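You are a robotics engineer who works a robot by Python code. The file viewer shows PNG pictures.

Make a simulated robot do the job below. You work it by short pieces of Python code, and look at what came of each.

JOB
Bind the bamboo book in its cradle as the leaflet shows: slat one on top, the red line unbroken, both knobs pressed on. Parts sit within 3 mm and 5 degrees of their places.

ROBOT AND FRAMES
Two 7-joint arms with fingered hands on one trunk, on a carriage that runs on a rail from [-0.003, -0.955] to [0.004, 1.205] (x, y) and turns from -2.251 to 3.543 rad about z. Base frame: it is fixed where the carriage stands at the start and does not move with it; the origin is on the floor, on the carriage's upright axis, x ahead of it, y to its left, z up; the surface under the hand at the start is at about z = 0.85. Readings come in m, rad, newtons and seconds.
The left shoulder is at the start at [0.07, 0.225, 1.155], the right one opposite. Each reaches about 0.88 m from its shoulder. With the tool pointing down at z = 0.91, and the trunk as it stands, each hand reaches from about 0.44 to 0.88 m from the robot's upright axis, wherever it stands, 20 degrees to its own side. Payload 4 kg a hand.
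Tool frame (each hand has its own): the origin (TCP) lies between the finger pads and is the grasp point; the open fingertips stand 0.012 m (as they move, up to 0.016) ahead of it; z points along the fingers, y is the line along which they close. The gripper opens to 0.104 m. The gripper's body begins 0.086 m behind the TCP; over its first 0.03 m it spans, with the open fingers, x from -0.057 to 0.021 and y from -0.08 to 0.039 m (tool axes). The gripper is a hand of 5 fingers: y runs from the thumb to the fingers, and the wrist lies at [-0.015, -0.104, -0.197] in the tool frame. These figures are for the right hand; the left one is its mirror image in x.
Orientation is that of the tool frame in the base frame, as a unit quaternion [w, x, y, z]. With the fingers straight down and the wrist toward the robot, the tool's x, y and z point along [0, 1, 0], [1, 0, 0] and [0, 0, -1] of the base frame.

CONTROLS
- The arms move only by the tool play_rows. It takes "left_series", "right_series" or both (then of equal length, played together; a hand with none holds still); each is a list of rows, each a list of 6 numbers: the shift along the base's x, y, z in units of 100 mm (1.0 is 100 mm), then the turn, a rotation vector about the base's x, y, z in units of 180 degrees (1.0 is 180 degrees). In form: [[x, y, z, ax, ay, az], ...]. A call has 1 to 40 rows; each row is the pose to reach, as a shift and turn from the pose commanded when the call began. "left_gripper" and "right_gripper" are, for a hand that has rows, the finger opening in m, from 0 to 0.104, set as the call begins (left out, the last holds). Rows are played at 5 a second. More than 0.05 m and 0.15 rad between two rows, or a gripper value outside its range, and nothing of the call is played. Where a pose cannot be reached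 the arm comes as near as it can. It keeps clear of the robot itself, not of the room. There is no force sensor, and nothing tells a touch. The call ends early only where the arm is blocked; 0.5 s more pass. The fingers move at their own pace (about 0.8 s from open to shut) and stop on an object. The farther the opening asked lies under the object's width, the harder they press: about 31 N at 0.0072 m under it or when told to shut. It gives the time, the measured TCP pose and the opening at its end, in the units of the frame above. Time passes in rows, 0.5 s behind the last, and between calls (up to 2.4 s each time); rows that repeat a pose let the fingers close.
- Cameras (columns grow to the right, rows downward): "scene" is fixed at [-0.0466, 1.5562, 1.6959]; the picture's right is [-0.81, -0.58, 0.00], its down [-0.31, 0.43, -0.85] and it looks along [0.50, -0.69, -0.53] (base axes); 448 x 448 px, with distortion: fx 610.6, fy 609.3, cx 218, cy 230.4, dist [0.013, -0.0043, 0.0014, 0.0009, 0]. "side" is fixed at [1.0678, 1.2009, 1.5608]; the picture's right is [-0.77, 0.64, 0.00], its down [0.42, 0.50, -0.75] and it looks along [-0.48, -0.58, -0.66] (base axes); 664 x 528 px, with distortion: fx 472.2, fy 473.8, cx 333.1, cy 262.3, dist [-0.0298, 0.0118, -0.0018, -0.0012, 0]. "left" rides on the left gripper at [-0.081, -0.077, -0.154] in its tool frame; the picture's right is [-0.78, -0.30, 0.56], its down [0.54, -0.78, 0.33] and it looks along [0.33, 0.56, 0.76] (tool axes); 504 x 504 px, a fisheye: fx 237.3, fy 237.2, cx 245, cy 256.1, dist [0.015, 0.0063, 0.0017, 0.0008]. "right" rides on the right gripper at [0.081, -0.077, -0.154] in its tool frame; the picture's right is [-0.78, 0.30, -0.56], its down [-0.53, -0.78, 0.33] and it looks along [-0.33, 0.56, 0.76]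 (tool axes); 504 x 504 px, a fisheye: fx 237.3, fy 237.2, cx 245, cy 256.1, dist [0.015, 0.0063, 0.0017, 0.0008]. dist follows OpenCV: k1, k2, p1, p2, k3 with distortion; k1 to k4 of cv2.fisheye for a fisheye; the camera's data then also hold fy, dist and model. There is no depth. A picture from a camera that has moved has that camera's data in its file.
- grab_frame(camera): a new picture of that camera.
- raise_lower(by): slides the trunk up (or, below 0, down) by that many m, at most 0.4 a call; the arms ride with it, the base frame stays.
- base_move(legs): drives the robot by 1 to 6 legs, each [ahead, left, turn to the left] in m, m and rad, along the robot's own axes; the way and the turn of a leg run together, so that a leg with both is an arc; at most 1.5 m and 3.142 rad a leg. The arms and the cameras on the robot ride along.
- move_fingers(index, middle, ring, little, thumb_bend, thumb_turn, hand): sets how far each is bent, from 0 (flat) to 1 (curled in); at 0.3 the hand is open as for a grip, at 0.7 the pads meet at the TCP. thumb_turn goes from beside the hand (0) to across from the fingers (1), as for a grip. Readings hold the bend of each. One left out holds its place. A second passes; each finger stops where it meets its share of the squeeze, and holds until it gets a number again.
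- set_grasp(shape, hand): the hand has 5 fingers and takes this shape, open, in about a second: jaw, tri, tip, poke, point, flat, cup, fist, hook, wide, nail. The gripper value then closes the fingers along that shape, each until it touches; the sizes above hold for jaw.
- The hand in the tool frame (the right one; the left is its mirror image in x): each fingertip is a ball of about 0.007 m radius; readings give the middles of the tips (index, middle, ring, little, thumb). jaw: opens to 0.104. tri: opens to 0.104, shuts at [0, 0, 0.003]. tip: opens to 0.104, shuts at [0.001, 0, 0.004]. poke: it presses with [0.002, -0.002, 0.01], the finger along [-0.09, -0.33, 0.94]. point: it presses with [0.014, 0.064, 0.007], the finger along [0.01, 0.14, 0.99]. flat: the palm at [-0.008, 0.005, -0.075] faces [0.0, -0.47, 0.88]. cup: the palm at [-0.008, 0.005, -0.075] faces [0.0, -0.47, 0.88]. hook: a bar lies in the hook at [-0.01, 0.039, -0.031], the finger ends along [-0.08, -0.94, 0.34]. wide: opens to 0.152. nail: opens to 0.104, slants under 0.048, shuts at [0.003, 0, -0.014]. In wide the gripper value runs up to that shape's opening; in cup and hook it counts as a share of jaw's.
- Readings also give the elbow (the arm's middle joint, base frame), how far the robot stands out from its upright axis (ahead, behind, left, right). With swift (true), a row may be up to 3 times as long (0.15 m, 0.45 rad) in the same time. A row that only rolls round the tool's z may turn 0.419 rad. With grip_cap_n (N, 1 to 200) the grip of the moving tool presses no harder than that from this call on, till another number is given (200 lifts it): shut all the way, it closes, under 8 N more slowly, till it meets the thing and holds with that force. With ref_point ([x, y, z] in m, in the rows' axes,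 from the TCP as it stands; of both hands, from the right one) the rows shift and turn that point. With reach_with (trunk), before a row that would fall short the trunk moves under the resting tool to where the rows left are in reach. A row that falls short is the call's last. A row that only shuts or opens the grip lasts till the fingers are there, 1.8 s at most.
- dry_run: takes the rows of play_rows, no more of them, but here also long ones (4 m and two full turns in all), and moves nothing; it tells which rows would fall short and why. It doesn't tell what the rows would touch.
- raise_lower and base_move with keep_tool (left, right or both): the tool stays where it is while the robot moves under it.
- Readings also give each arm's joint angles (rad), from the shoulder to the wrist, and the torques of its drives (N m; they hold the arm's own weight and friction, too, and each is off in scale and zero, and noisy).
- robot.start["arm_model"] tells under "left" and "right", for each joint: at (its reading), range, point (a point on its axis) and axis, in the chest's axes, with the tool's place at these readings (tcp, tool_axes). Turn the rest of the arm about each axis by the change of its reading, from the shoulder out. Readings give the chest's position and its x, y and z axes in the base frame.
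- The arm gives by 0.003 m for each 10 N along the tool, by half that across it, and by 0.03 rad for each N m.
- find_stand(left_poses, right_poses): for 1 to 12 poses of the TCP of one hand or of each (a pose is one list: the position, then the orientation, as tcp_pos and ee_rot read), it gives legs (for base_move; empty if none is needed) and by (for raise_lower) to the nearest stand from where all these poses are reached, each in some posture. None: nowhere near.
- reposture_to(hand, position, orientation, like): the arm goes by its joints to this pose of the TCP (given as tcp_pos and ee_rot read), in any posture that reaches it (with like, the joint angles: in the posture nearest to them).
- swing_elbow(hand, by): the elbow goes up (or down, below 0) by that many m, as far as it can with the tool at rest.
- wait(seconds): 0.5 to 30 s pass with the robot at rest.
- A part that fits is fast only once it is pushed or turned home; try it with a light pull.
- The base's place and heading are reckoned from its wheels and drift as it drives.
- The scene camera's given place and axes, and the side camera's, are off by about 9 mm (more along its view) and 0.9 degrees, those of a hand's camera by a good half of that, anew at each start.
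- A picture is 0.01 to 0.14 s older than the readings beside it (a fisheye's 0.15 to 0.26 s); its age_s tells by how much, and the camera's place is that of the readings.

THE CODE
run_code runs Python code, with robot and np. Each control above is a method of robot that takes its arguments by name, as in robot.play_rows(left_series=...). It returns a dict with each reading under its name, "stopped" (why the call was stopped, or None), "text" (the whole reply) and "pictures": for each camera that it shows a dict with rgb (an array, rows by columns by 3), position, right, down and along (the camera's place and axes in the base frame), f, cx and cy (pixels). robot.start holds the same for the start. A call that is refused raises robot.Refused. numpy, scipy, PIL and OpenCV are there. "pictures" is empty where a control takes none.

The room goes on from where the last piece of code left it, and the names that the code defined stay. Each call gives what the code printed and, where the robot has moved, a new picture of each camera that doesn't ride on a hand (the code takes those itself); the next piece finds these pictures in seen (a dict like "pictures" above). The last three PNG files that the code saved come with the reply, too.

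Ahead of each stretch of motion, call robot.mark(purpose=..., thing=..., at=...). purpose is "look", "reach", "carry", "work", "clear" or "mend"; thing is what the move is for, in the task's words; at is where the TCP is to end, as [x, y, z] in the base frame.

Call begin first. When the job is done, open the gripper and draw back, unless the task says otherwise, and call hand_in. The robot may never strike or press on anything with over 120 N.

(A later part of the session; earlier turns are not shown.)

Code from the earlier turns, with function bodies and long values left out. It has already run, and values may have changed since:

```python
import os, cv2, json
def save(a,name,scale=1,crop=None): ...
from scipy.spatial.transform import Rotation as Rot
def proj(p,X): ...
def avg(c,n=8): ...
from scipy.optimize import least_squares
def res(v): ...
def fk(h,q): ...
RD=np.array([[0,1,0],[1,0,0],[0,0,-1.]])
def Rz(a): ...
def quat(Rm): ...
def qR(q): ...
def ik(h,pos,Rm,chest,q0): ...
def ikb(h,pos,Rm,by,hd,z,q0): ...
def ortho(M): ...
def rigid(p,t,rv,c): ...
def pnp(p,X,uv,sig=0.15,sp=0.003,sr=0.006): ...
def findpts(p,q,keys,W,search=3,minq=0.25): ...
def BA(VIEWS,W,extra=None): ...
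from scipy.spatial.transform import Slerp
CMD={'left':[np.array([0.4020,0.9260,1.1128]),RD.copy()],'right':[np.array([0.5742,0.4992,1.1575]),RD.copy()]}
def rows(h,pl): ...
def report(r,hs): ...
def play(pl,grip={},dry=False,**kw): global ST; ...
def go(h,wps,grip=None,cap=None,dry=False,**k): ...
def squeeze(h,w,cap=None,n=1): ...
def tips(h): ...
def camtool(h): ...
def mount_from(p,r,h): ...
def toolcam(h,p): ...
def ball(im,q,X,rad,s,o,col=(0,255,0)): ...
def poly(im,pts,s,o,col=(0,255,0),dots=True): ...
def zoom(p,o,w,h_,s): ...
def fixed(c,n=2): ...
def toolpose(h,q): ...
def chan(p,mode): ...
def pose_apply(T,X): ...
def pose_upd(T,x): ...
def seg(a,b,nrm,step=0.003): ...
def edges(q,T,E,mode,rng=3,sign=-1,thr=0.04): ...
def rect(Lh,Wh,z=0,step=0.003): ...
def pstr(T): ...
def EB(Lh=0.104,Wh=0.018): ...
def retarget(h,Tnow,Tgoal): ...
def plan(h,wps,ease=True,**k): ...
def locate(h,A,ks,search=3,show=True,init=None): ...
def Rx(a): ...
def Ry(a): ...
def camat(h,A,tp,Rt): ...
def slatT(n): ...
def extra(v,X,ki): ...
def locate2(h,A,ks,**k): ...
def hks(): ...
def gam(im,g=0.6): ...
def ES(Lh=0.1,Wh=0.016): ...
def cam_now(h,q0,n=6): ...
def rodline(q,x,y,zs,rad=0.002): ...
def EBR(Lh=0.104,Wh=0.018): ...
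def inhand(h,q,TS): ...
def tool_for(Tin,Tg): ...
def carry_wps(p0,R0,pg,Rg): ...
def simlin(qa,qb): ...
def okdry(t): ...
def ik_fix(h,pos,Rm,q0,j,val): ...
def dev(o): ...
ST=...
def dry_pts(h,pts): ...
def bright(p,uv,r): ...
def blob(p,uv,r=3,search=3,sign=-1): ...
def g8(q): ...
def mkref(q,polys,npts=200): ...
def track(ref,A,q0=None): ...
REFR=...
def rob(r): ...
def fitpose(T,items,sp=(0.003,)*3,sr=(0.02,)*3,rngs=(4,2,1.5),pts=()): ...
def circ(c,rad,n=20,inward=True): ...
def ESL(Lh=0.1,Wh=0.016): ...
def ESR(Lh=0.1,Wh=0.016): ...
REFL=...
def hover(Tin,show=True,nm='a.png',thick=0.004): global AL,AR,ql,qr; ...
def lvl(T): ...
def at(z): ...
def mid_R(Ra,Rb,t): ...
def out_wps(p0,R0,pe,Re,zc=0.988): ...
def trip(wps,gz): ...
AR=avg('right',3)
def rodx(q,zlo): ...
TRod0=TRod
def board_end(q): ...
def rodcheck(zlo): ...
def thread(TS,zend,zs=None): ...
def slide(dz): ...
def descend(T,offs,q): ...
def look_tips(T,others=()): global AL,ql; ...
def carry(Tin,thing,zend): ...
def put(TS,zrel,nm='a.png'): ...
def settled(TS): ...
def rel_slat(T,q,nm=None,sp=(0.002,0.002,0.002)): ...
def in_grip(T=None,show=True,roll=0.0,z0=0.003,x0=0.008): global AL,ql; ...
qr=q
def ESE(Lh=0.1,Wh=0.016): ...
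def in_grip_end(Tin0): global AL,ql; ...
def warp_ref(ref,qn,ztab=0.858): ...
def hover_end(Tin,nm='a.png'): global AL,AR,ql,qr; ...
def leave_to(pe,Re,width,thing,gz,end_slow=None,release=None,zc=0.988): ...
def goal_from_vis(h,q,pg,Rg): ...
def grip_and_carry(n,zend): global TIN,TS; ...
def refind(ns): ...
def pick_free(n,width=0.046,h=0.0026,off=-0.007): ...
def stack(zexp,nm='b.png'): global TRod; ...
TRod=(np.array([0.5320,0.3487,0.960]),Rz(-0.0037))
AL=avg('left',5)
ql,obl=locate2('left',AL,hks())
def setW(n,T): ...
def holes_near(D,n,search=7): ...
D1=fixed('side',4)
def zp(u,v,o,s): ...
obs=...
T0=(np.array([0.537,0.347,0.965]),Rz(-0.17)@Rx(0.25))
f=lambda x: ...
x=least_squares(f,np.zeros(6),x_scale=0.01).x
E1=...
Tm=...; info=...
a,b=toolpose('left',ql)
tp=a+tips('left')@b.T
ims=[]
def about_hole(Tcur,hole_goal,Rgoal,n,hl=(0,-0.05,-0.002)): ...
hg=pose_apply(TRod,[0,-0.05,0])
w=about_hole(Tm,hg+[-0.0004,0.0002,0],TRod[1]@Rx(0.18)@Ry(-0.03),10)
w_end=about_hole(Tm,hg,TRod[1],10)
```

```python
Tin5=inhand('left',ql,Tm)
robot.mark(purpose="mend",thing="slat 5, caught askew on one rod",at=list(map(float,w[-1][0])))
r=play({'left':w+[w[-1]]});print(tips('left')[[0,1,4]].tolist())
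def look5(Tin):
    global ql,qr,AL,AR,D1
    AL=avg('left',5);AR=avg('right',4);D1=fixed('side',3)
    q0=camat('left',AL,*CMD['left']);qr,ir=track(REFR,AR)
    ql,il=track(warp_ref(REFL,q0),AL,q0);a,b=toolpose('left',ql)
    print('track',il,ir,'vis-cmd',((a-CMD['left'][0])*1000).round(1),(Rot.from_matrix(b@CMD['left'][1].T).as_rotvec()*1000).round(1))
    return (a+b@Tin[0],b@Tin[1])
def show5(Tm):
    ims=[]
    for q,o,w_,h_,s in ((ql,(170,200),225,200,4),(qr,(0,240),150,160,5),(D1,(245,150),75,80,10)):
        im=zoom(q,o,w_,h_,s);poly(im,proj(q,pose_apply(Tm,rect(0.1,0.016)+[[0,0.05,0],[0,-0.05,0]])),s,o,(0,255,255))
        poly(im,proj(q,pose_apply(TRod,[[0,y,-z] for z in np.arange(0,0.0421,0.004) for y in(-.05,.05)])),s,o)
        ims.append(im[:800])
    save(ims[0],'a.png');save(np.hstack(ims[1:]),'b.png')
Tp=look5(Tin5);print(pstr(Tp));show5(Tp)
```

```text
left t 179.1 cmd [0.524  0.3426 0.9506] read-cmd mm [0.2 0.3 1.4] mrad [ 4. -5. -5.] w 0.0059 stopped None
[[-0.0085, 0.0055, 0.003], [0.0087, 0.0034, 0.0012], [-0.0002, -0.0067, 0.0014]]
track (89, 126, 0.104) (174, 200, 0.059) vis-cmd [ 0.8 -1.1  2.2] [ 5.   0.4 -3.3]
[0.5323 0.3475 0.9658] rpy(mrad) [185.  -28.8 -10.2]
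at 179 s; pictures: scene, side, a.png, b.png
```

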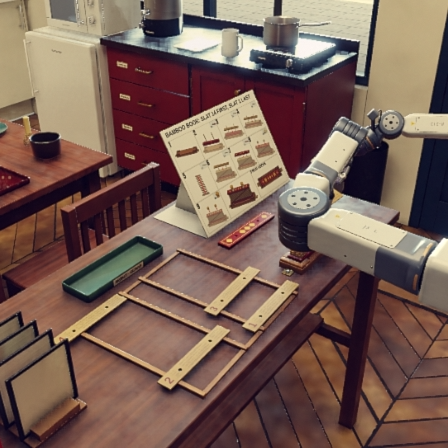

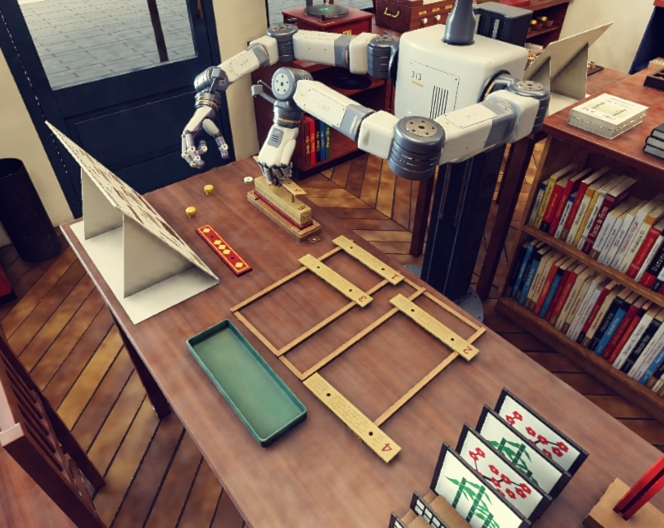

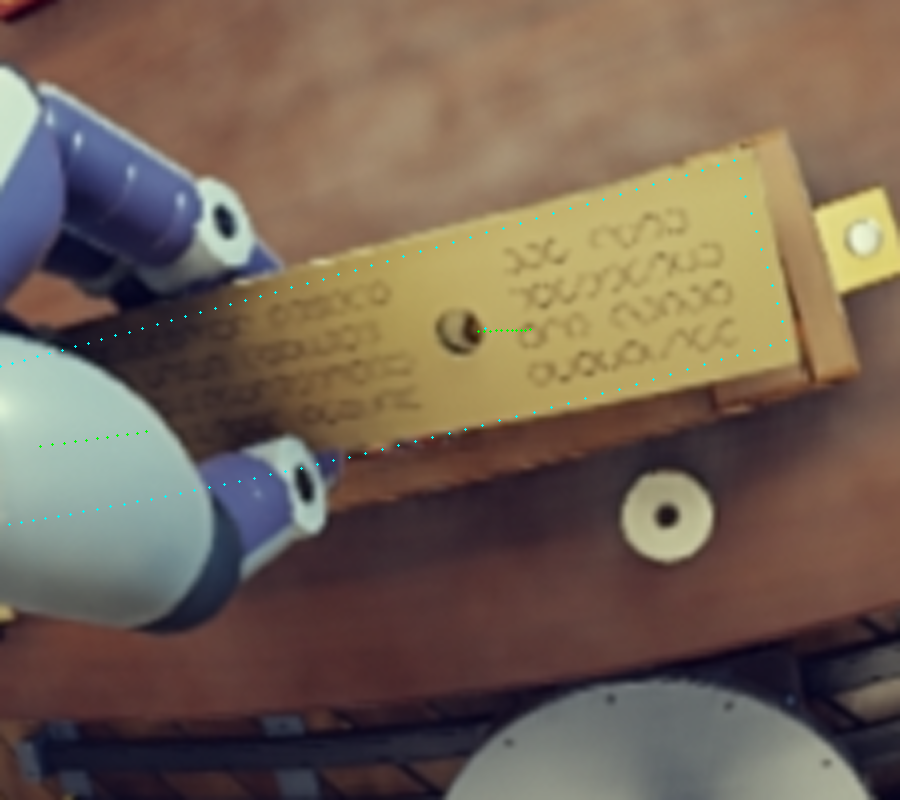

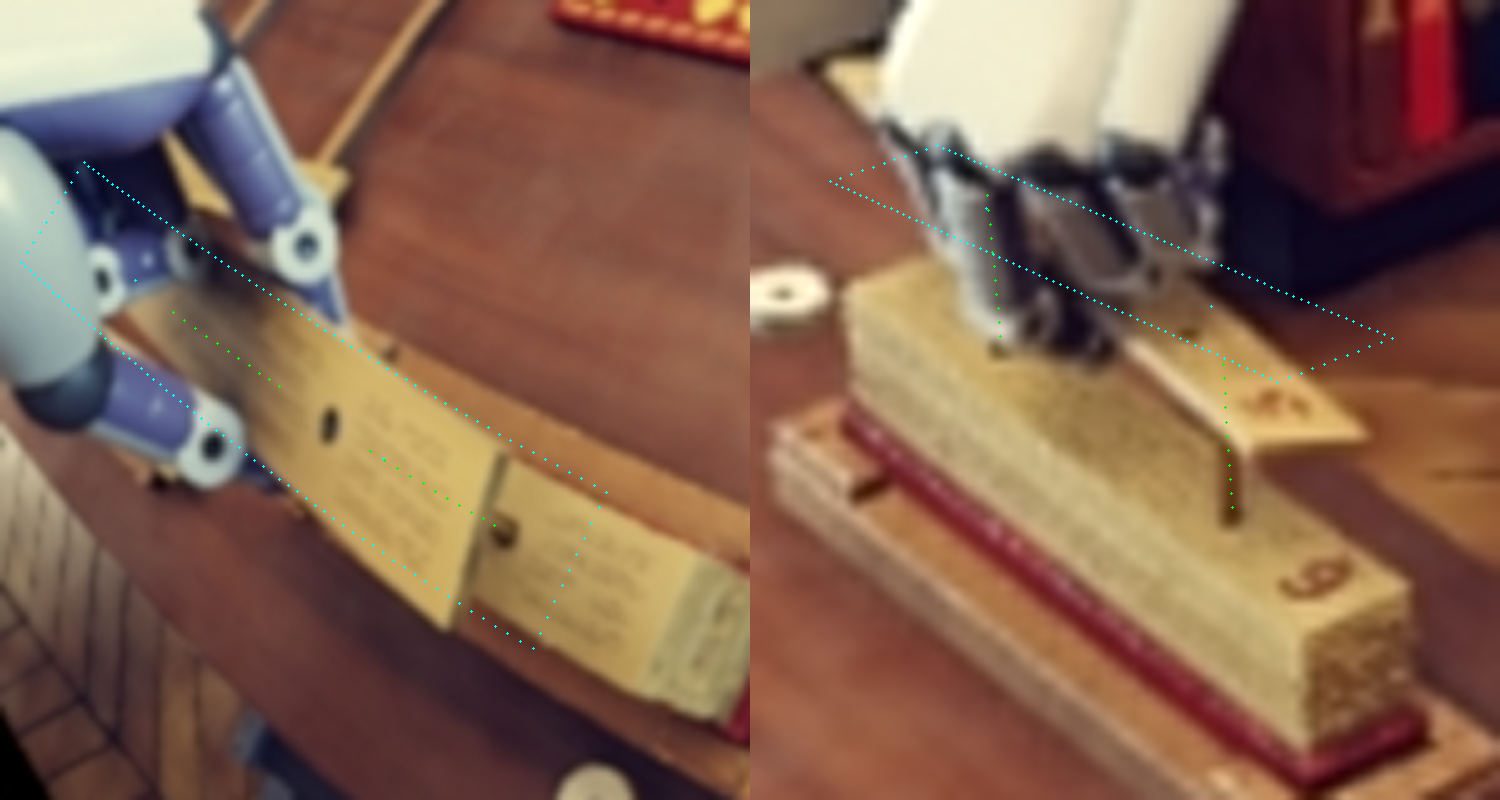

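```python
obs=[(ql,[0.016,-0.1,0],zp(752,148,(170,200),4)),(ql,[-0.016,-0.1,0],zp(800,363,(170,200),4)),
     (qr,[0.016,-0.1,0],zp(497,452,(0,240),5)),(qr,[-0.016,-0.1,0],zp(443,628,(0,240),5)),(qr,[0,-0.05,0],zp(329,425,(0,240),5)),
     (D1,[0.016,0.1,0],zp(500,440,(245,150),10)),(D1,[-0.016,0.1,0],zp(615,430,(245,150),10)),(D1,[0,0.05,0],zp(438,330,(245,150),10))]
def fit5(T0,obs,sgD=0.5):
    f=lambda x: np.concatenate([(proj(q,pose_apply(pose_upd(T0,x),X))-uv) for q,X,uv in obs])
    x=least_squares(f,np.zeros(6),x_scale=0.01).x;Tm=pose_upd(T0,x);print(pstr(Tm),f(x).round(1))
    E1=seg([-.016,-0.097,0],[-.016,-0.025,0],[-1,0,0])+seg([.016,-0.097,0],[.016,-0.02,0],[1,0,0])+seg([-.013,-.1,0],[.013,-.1,0],[0,-1,0],0.002)
    Tm,info,M=fitpose(Tm,[(ql,E1,'slat',-1),(qr,ESR(),'slat',-1)],sp=(0.003,)*3,sr=(0.05,)*3,rngs=(2.5,1.5),pts=[(q,X,uv,sgD if q is D1 else 0.3) for q,X,uv in obs])
    print(pstr(Tm),info);tell5(Tm);return Tm
def tell5(Tm):
    print('hole bottoms - rod tips mm R,L',((pose_apply(Tm,[[0,-0.05,-0.004],[0,0.05,-0.004]])-pose_apply(TRod,[[0,-0.05,0],[0,0.05,0]]))*1000).round(1).tolist())
    a,b=toolpose('left',ql);tp=a+tips('left')@b.T
    print('tips in slat',((tp-Tm[0])@Tm[1]*1000).round(1).tolist())
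Tm=fit5((np.array([0.532,0.348,0.968]),np.eye(3)),obs);show5(Tm)
```

```text
[0.5355 0.348  0.9715] rpy(mrad) [ -31.5 -276.   -72.1] [ 0.4  0.5 -0.1 -0.3  0.3 -0.5 -0.2  0.  -0.1 -0.1 -0.1 -0.1 -0.  -0.1
  0.5  0.4]
[0.5354 0.3479 0.9716] rpy(mrad) [ -30.5 -261.5  -71.3] [(58, 0.3), (14, 0.35)]
hole bottoms - rod tips mm R,L [[1.1, -0.8, 8.7], [8.2, -1.1, 6.6]]
tips in slat [[-9.1, -13.3, -21.9], [-15.2, 2.5, -17.5], [7.0, 19.6, 46.6], [6.5, 31.8, 51.7], [-20.7, -9.2, -13.5]]
at 179 s; pictures: a.png, b.png
```

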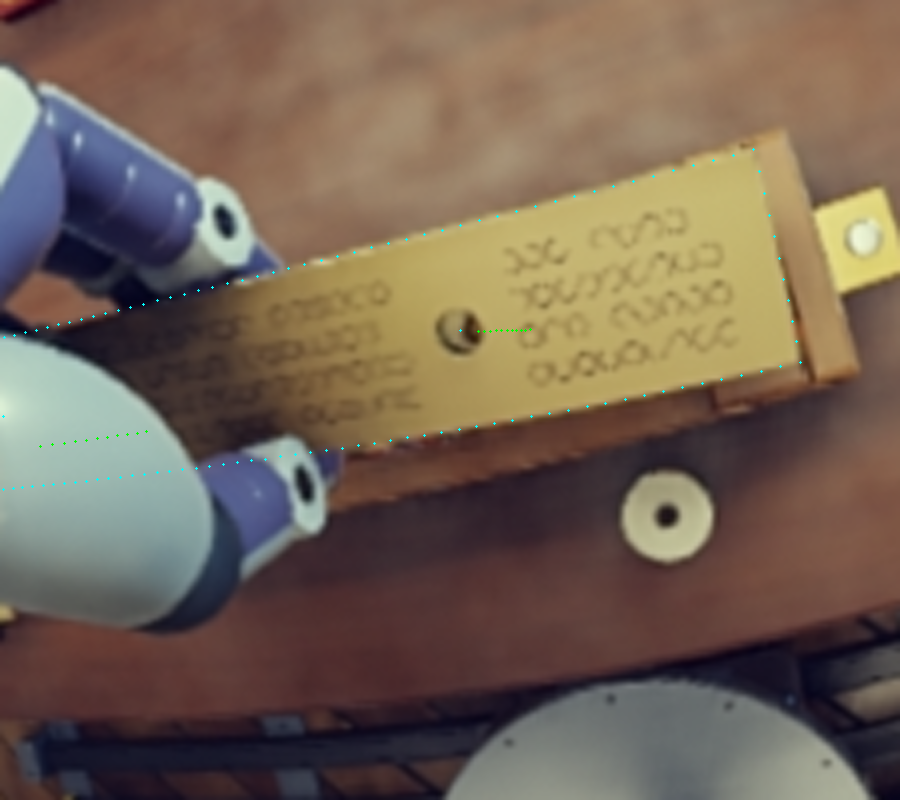

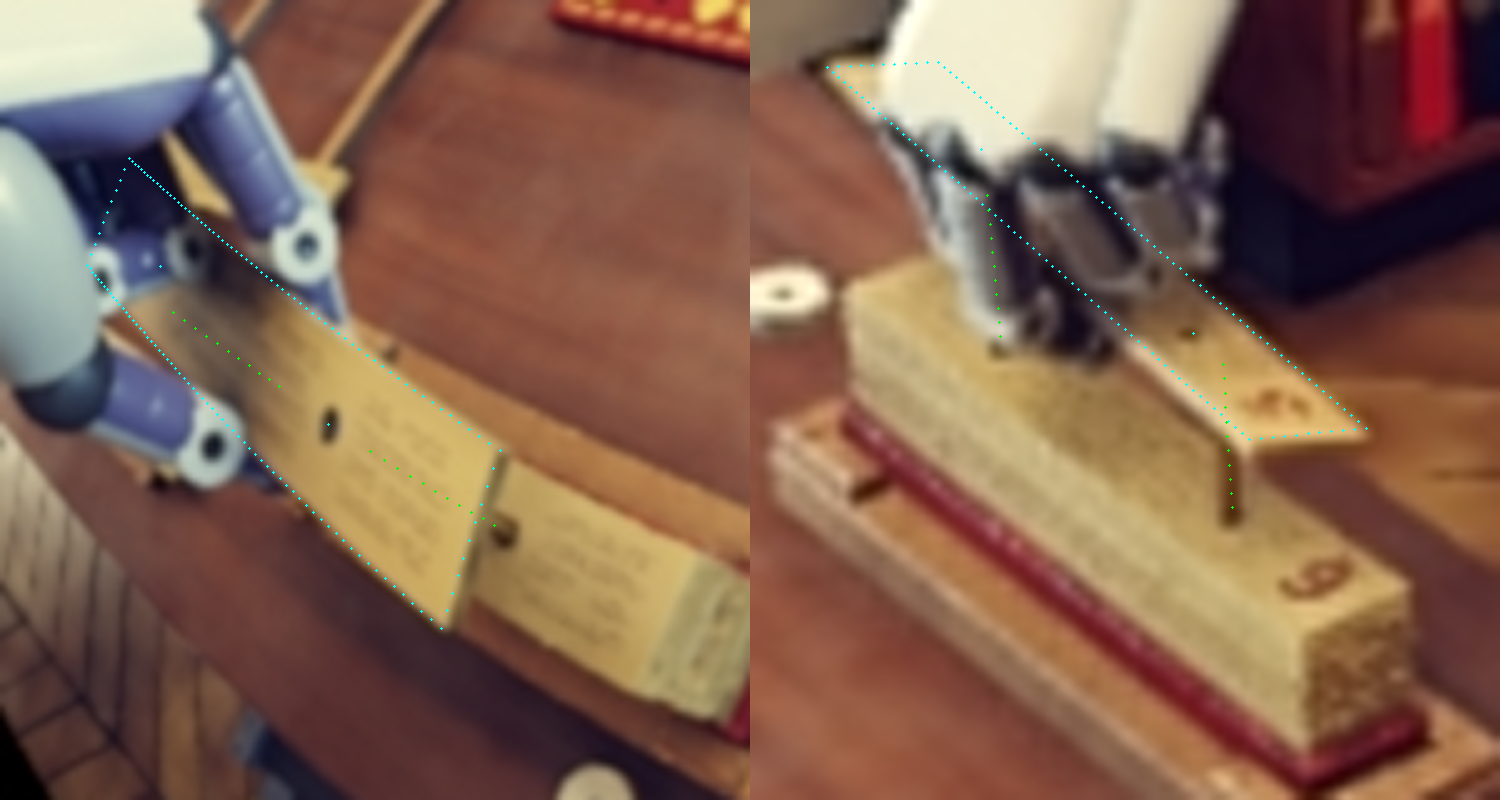

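```python
Tin5=inhand('left',ql,Tm)
a,b=toolpose('left',ql)
# settled tool pose from the readings
def tool_read():
    qw=ST['left_ee_rot'];return np.array(ST['left_tcp_pos'])+[0.0,-0.0013,0],Rot.from_quat([qw[1],qw[2],qw[3],qw[0]]).as_matrix()
Tcmd=(CMD['left'][0]+[0.0004,-0.0011,0]+CMD['left'][1]@Tin5[0],CMD['left'][1]@Tin5[1]);print(pstr(Tcmd))
w=about_hole(Tcmd,TRod[0]+[0,0,0.0085],TRod[1]@Ry(-0.05),7,hl=(0,0,-0.002))
print(w[-1][0],Rot.from_matrix(w[-1][1]@RD.T).as_rotvec())
t=dry_pts('left',w+[(w[-1][0]-[0,0,0.022],w[-1][1])]);print(t)
assert okdry(t)
r=play({'left':w+[w[-1]]*2});print(tips('left')[[0,1,4]].tolist(),r['left_joint angles'])
Tp=look5(Tin5);print(pstr(Tp));show5(Tp)
```

```text
[0.535  0.348  0.9693] rpy(mrad) [ -35.1 -262.1  -67.4]
[0.51735026 0.3430422  0.95423894] [0.01136602 0.49118478 0.33062032]
every row is in reach
left fingertips at the last pose, as now bent (base frame): [[0.523, 0.336, 0.926], [0.517, 0.353, 0.93], [0.536, 0.37, 0.995], [0.535, 0.381, 1.0], [0.511, 0.341, 0.934]]
left t 181.4 cmd [0.5174 0.343  0.9542] read-cmd mm [-1.2  0.1  0.2] mrad [ 0. -0.  1.] w 0.0031 stopped None
[[-0.0084, 0.0036, 0.003], [0.0081, 0.0035, 0.0027], [-0.0005, -0.0047, 0.0015]] [1.672, -0.045, -1.529, 1.236, 1.491, -1.731, 1.576]
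track (43, 90, 0.108) (171, 200, 0.062) vis-cmd [ 0.9 -0.3  2. ] [-1.5  4.7 -0.6]
[0.5322 0.3495 0.9725] rpy(mrad) [ -1.6 -45.3  -3.4]
at 182 s; pictures: scene, side, a.png, b.png
```

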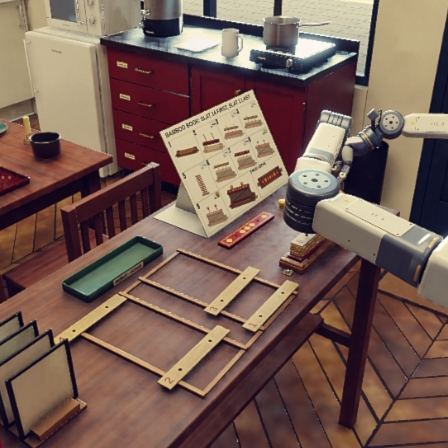

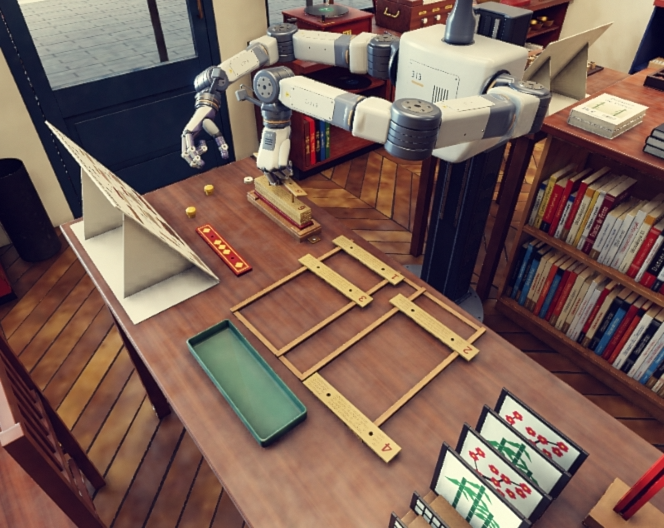

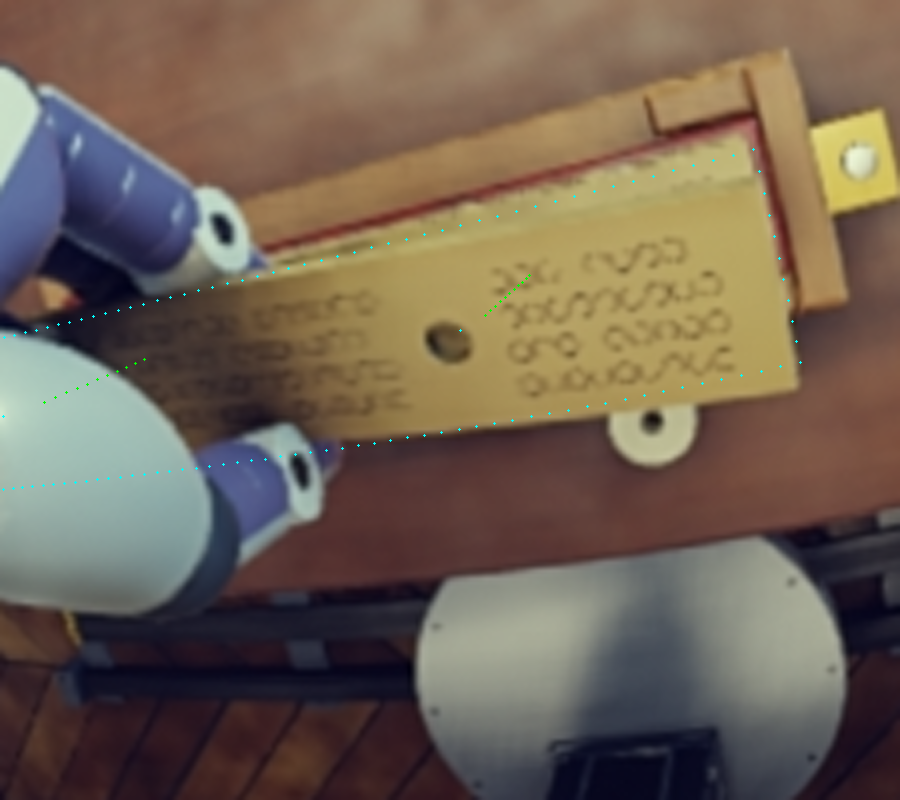

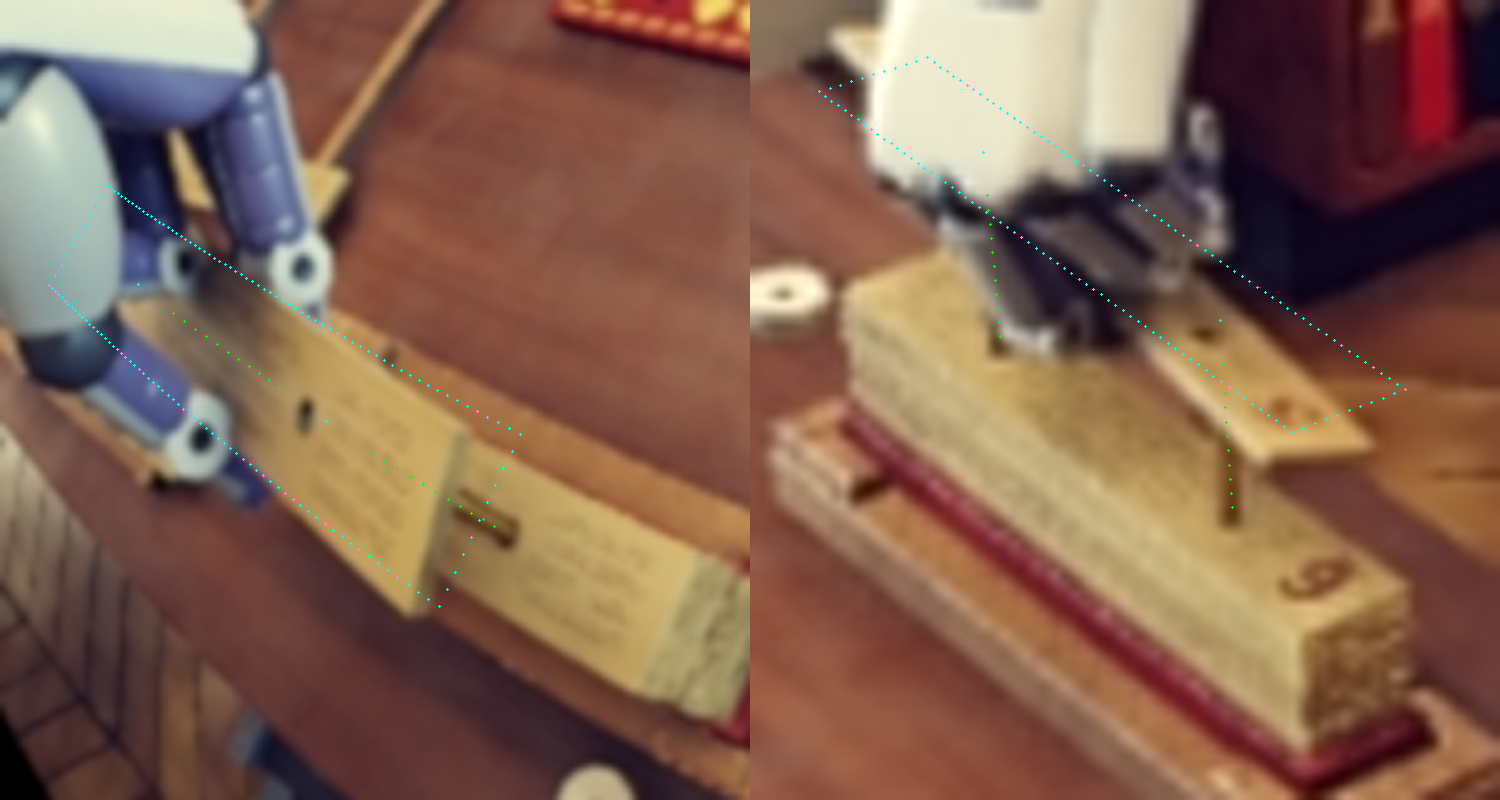

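```python
obs=[(ql,[0.016,-0.1,0],zp(756,178,(170,200),4)),(ql,[-0.016,-0.1,0],zp(798,386,(170,200),4)),
     (qr,[0.016,-0.1,0],zp(458,430,(0,240),5)),(qr,[-0.016,-0.1,0],zp(408,614,(0,240),5)),(qr,[0,-0.05,0],zp(305,415,(0,240),5)),
     (D1,[0.016,0.1,0],zp(510,455,(245,150),10)),(D1,[-0.016,0.1,0],zp(623,442,(245,150),10)),(D1,[0,0.05,0],zp(452,332,(245,150),10)),(D1,[0.016,-0.1,0],zp(80,32,(245,150),10))]
Tm=fit5((np.array([0.532,0.348,0.971]),Ry(-0.2)),obs);show5(Tm)
print(ST['left_bend'])
```

```text
[0.5345 0.35   0.9732] rpy(mrad) [ -82.7 -289.9  -47.4] [ 1.4  1.3 -0.6  0.6  0.9 -1.4  0.5 -1.1  0.4 -0.6  0.6 -0.3  0.5  0.
  0.2  0.6 -0.2  1.2]
[0.5339 0.3497 0.9734] rpy(mrad) [ -85.7 -307.9  -44.8] [(34, 0.18), (14, 0.12)]
hole bottoms - rod tips mm R,L [[0.6, 0.8, 13.5], [6.1, 0.4, 5.8]]
tips in slat [[-17.3, -12.8, -19.0], [-22.0, 2.3, -14.3], [16.5, 16.0, 44.4], [16.9, 27.8, 50.5], [-23.8, -8.8, -10.3]]
[0.71, 0.71, 1.0, 1.0, 0.68, 1.0]
at 182 s; pictures: a.png, b.png
```

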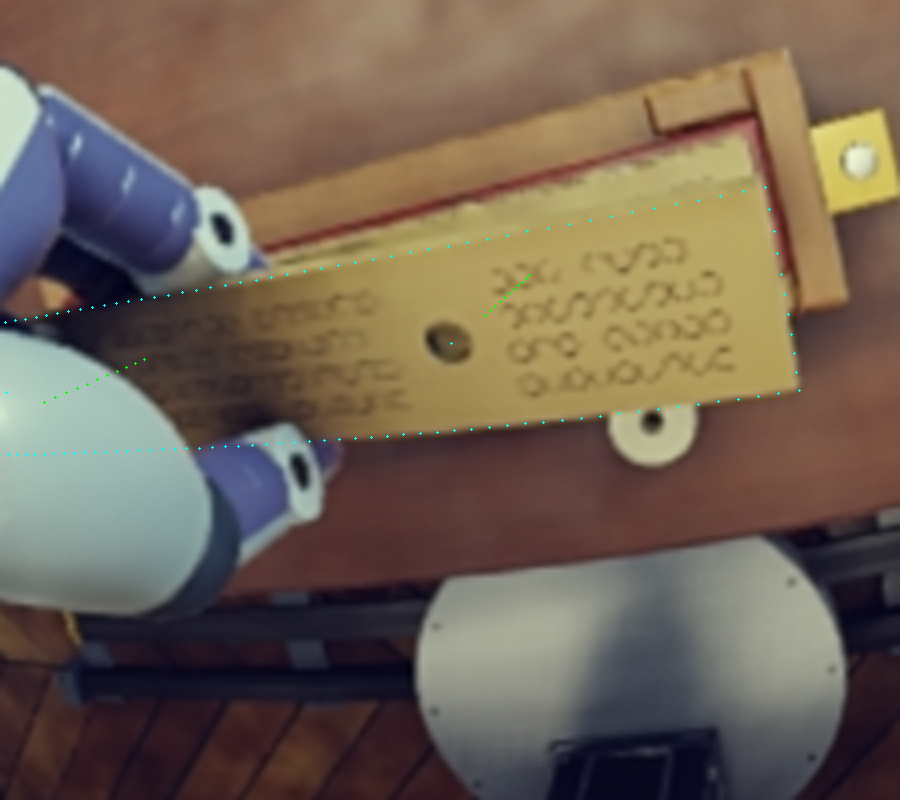

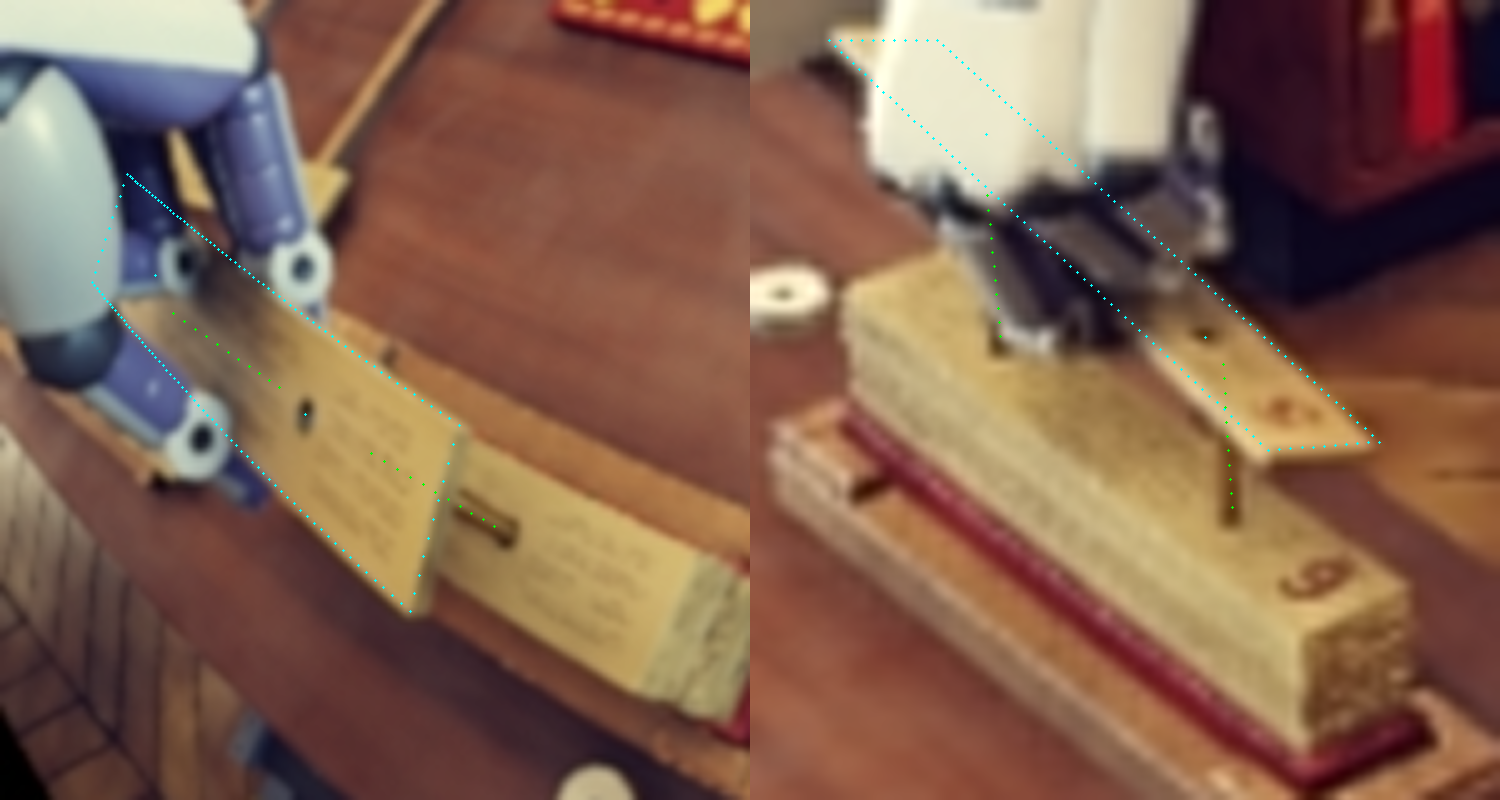

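```python
q=REFR['q'];o=(10,280);s=10
im=zoom(q,o,110,90,s)
for y in (-0.05,0.05):
    poly(im,proj(q,pose_apply(TRod0,[[0,y,z] for z in (0.004,0.002,0,-0.004,-0.008)])),s,o)
save(im,'a.png')
save(gam(zoom(qr,(0,250),90,100,10),0.6) if 'gam' in globals() else zoom(qr,(0,250),90,100,10),'b.png')
save(gam(zoom(D1,(255,160),55,45,20),0.6),'c.png')
print([(j['range']) for j in robot.start['arm_model']['left']['joints']] if 'joints' in robot.start['arm_model']['left'] else robot.start['arm_model']['left'])
```

```text
{'at': [-0.08762, 1.32156, 0.83531, 2.02336, 1.44129, -1.72788, 0.26546], 'range': [[-1.15192, 2.96706], [-0.40143, 2.56563], [-2.56563, 2.56563], [0.03491, 2.51327], [-2.86234, 2.86234], [-2.00713, 2.00713], [-3.00197, 3.00197]], 'point': [[0.07, 0.155, 0.0], [0.07, 0.225, 0.0], [0.0678, 0.3238, -0.0251], [0.0773, 0.5582, -0.0704], [0.1516, 0.5506, 0.0025], [0.2967, 0.4942, 0.1545], [0.3298, 0.4942, 0.1105]], 'axis': [[0.0, -1.0, 0.0], [0.9962, 0.0, -0.0874], [0.0216, -0.9691, 0.2456], [0.6819, -0.1654, -0.7125], [-0.667, 0.2594, -0.6985], [-0.2098, -0.9649, -0.158], [-0.6018, 0.0001, 0.7987]], 'slides': [False, False, False, False, False, False, False], 'tcp': [0.4011, 0.4792, -0.0428], 'tool_axes': [[0.0002, 1.0, 0.0], [1.0, -0.0002, -0.0001], [-0.0001, 0.0, -1.0]]}
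at 182 s; pictures: a.png, b.png, c.png
```

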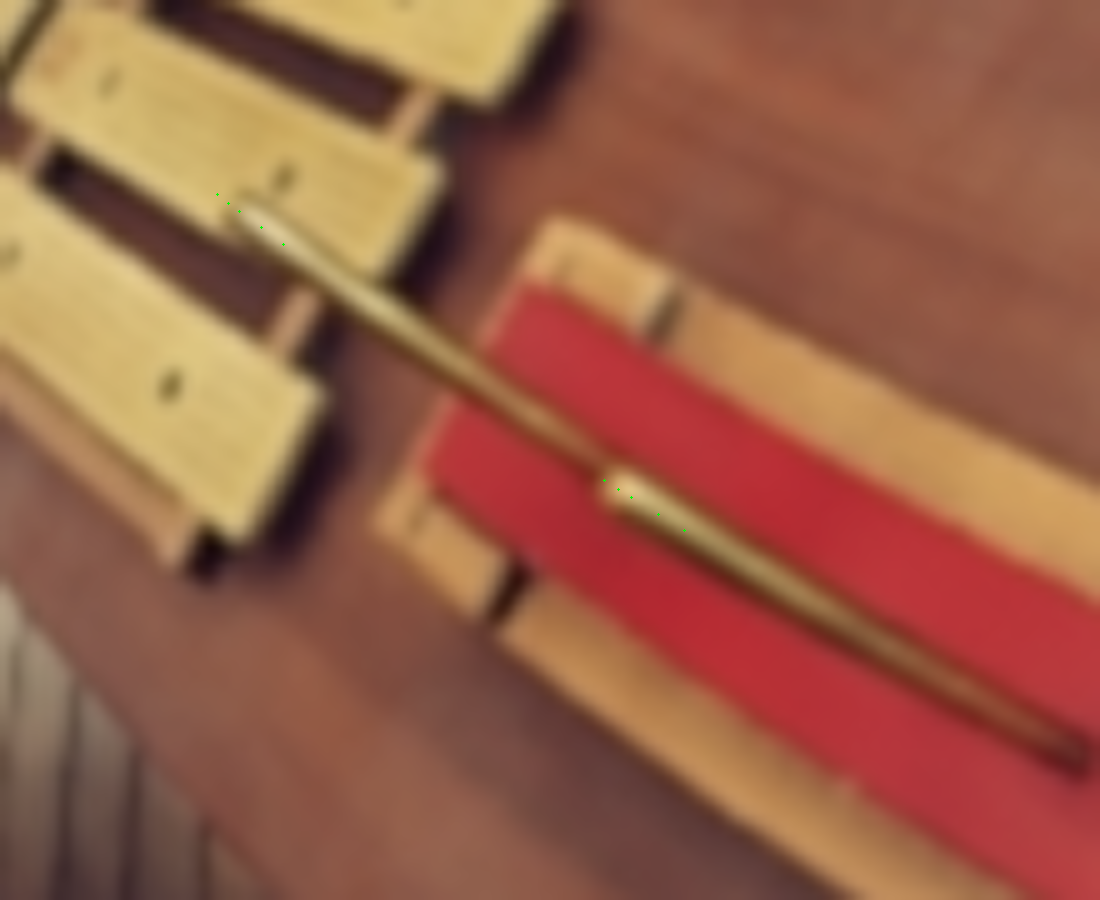

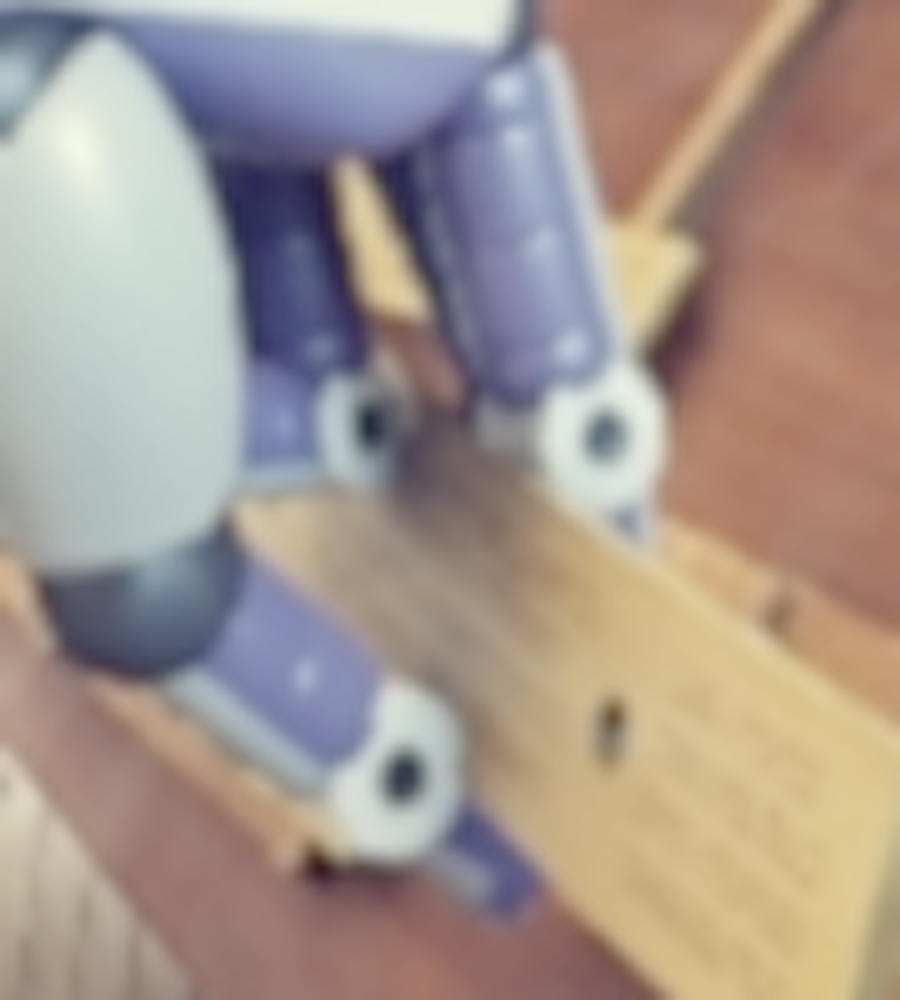

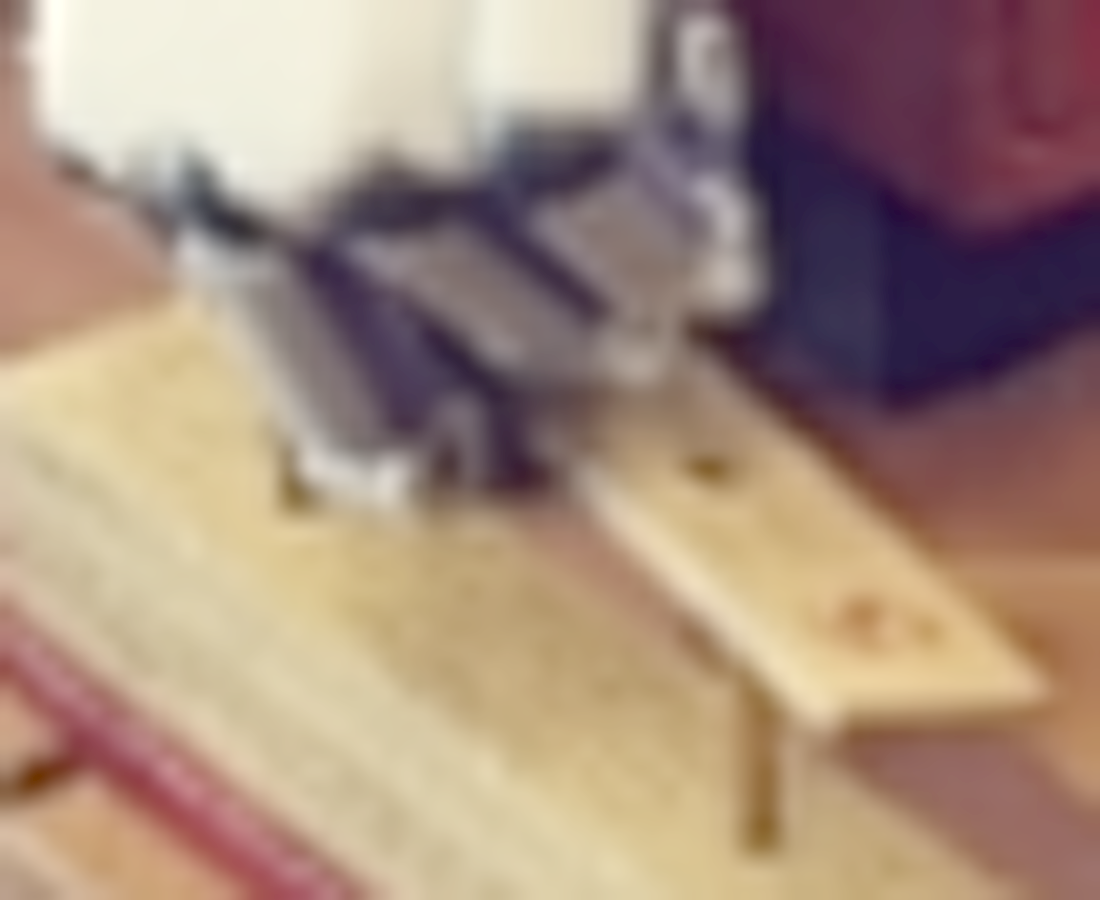

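```python
Tin5=inhand('left',ql,Tm)
Tcmd=(Tm[0]+[-0.0007,-0.0003,-0.0012],Tm[1])
w=about_hole(Tcmd,TRod[0]+[0,0,0.0095],TRod[1]@Ry(-0.08),7,hl=(0,0,-0.002))
print(w[-1][0],Rot.from_matrix(w[-1][1]@RD.T).as_rotvec())
t=dry_pts('left',w+[(w[-1][0]-[0,0,0.022],w[-1][1])]);print(t)
if okdry(t):
    r=play({'left':w+[w[-1]]*2});print(tips('left')[[0,1,4]].tolist(),r['left_joint angles'])
    AL=avg('left',5);AR=avg('right',4);D1=fixed('side',3);qr,ir=track(REFR,AR)
    ql=camat('left',AL,CMD['left'][0]+[0.0003,-0.001,0.001],CMD['left'][1]);a,b=toolpose('left',ql)
    Tp=(a+b@Tin5[0],b@Tin5[1]);print(pstr(Tp));show5(Tp)
```

```text
[0.51229017 0.34293734 0.95701073] [0.12071081 0.703699   0.39642945]
every row is in reach
left fingertips at the last pose, as now bent (base frame): [[0.514, 0.337, 0.928], [0.51, 0.352, 0.934], [0.544, 0.366, 0.994], [0.543, 0.377, 1.0], [0.507, 0.341, 0.938]]
left t 184.2 cmd [0.5123 0.3429 0.957 ] read-cmd mm [ 0.3 -0.5  0.2] mrad [2. 1. 0.] w 0.0 stopped None
[[-0.0084, 0.0021, 0.0031], [0.009, 0.0028, 0.0019], [0.0001, -0.0051, 0.0015]] [1.674, -0.173, -1.567, 0.927, 1.655, -1.866, 1.433]
[0.5314 0.3483 0.9719] rpy(mrad) [  1.7 -84.7  -3.2]
at 184 s; pictures: scene, side, a.png, b.png
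```

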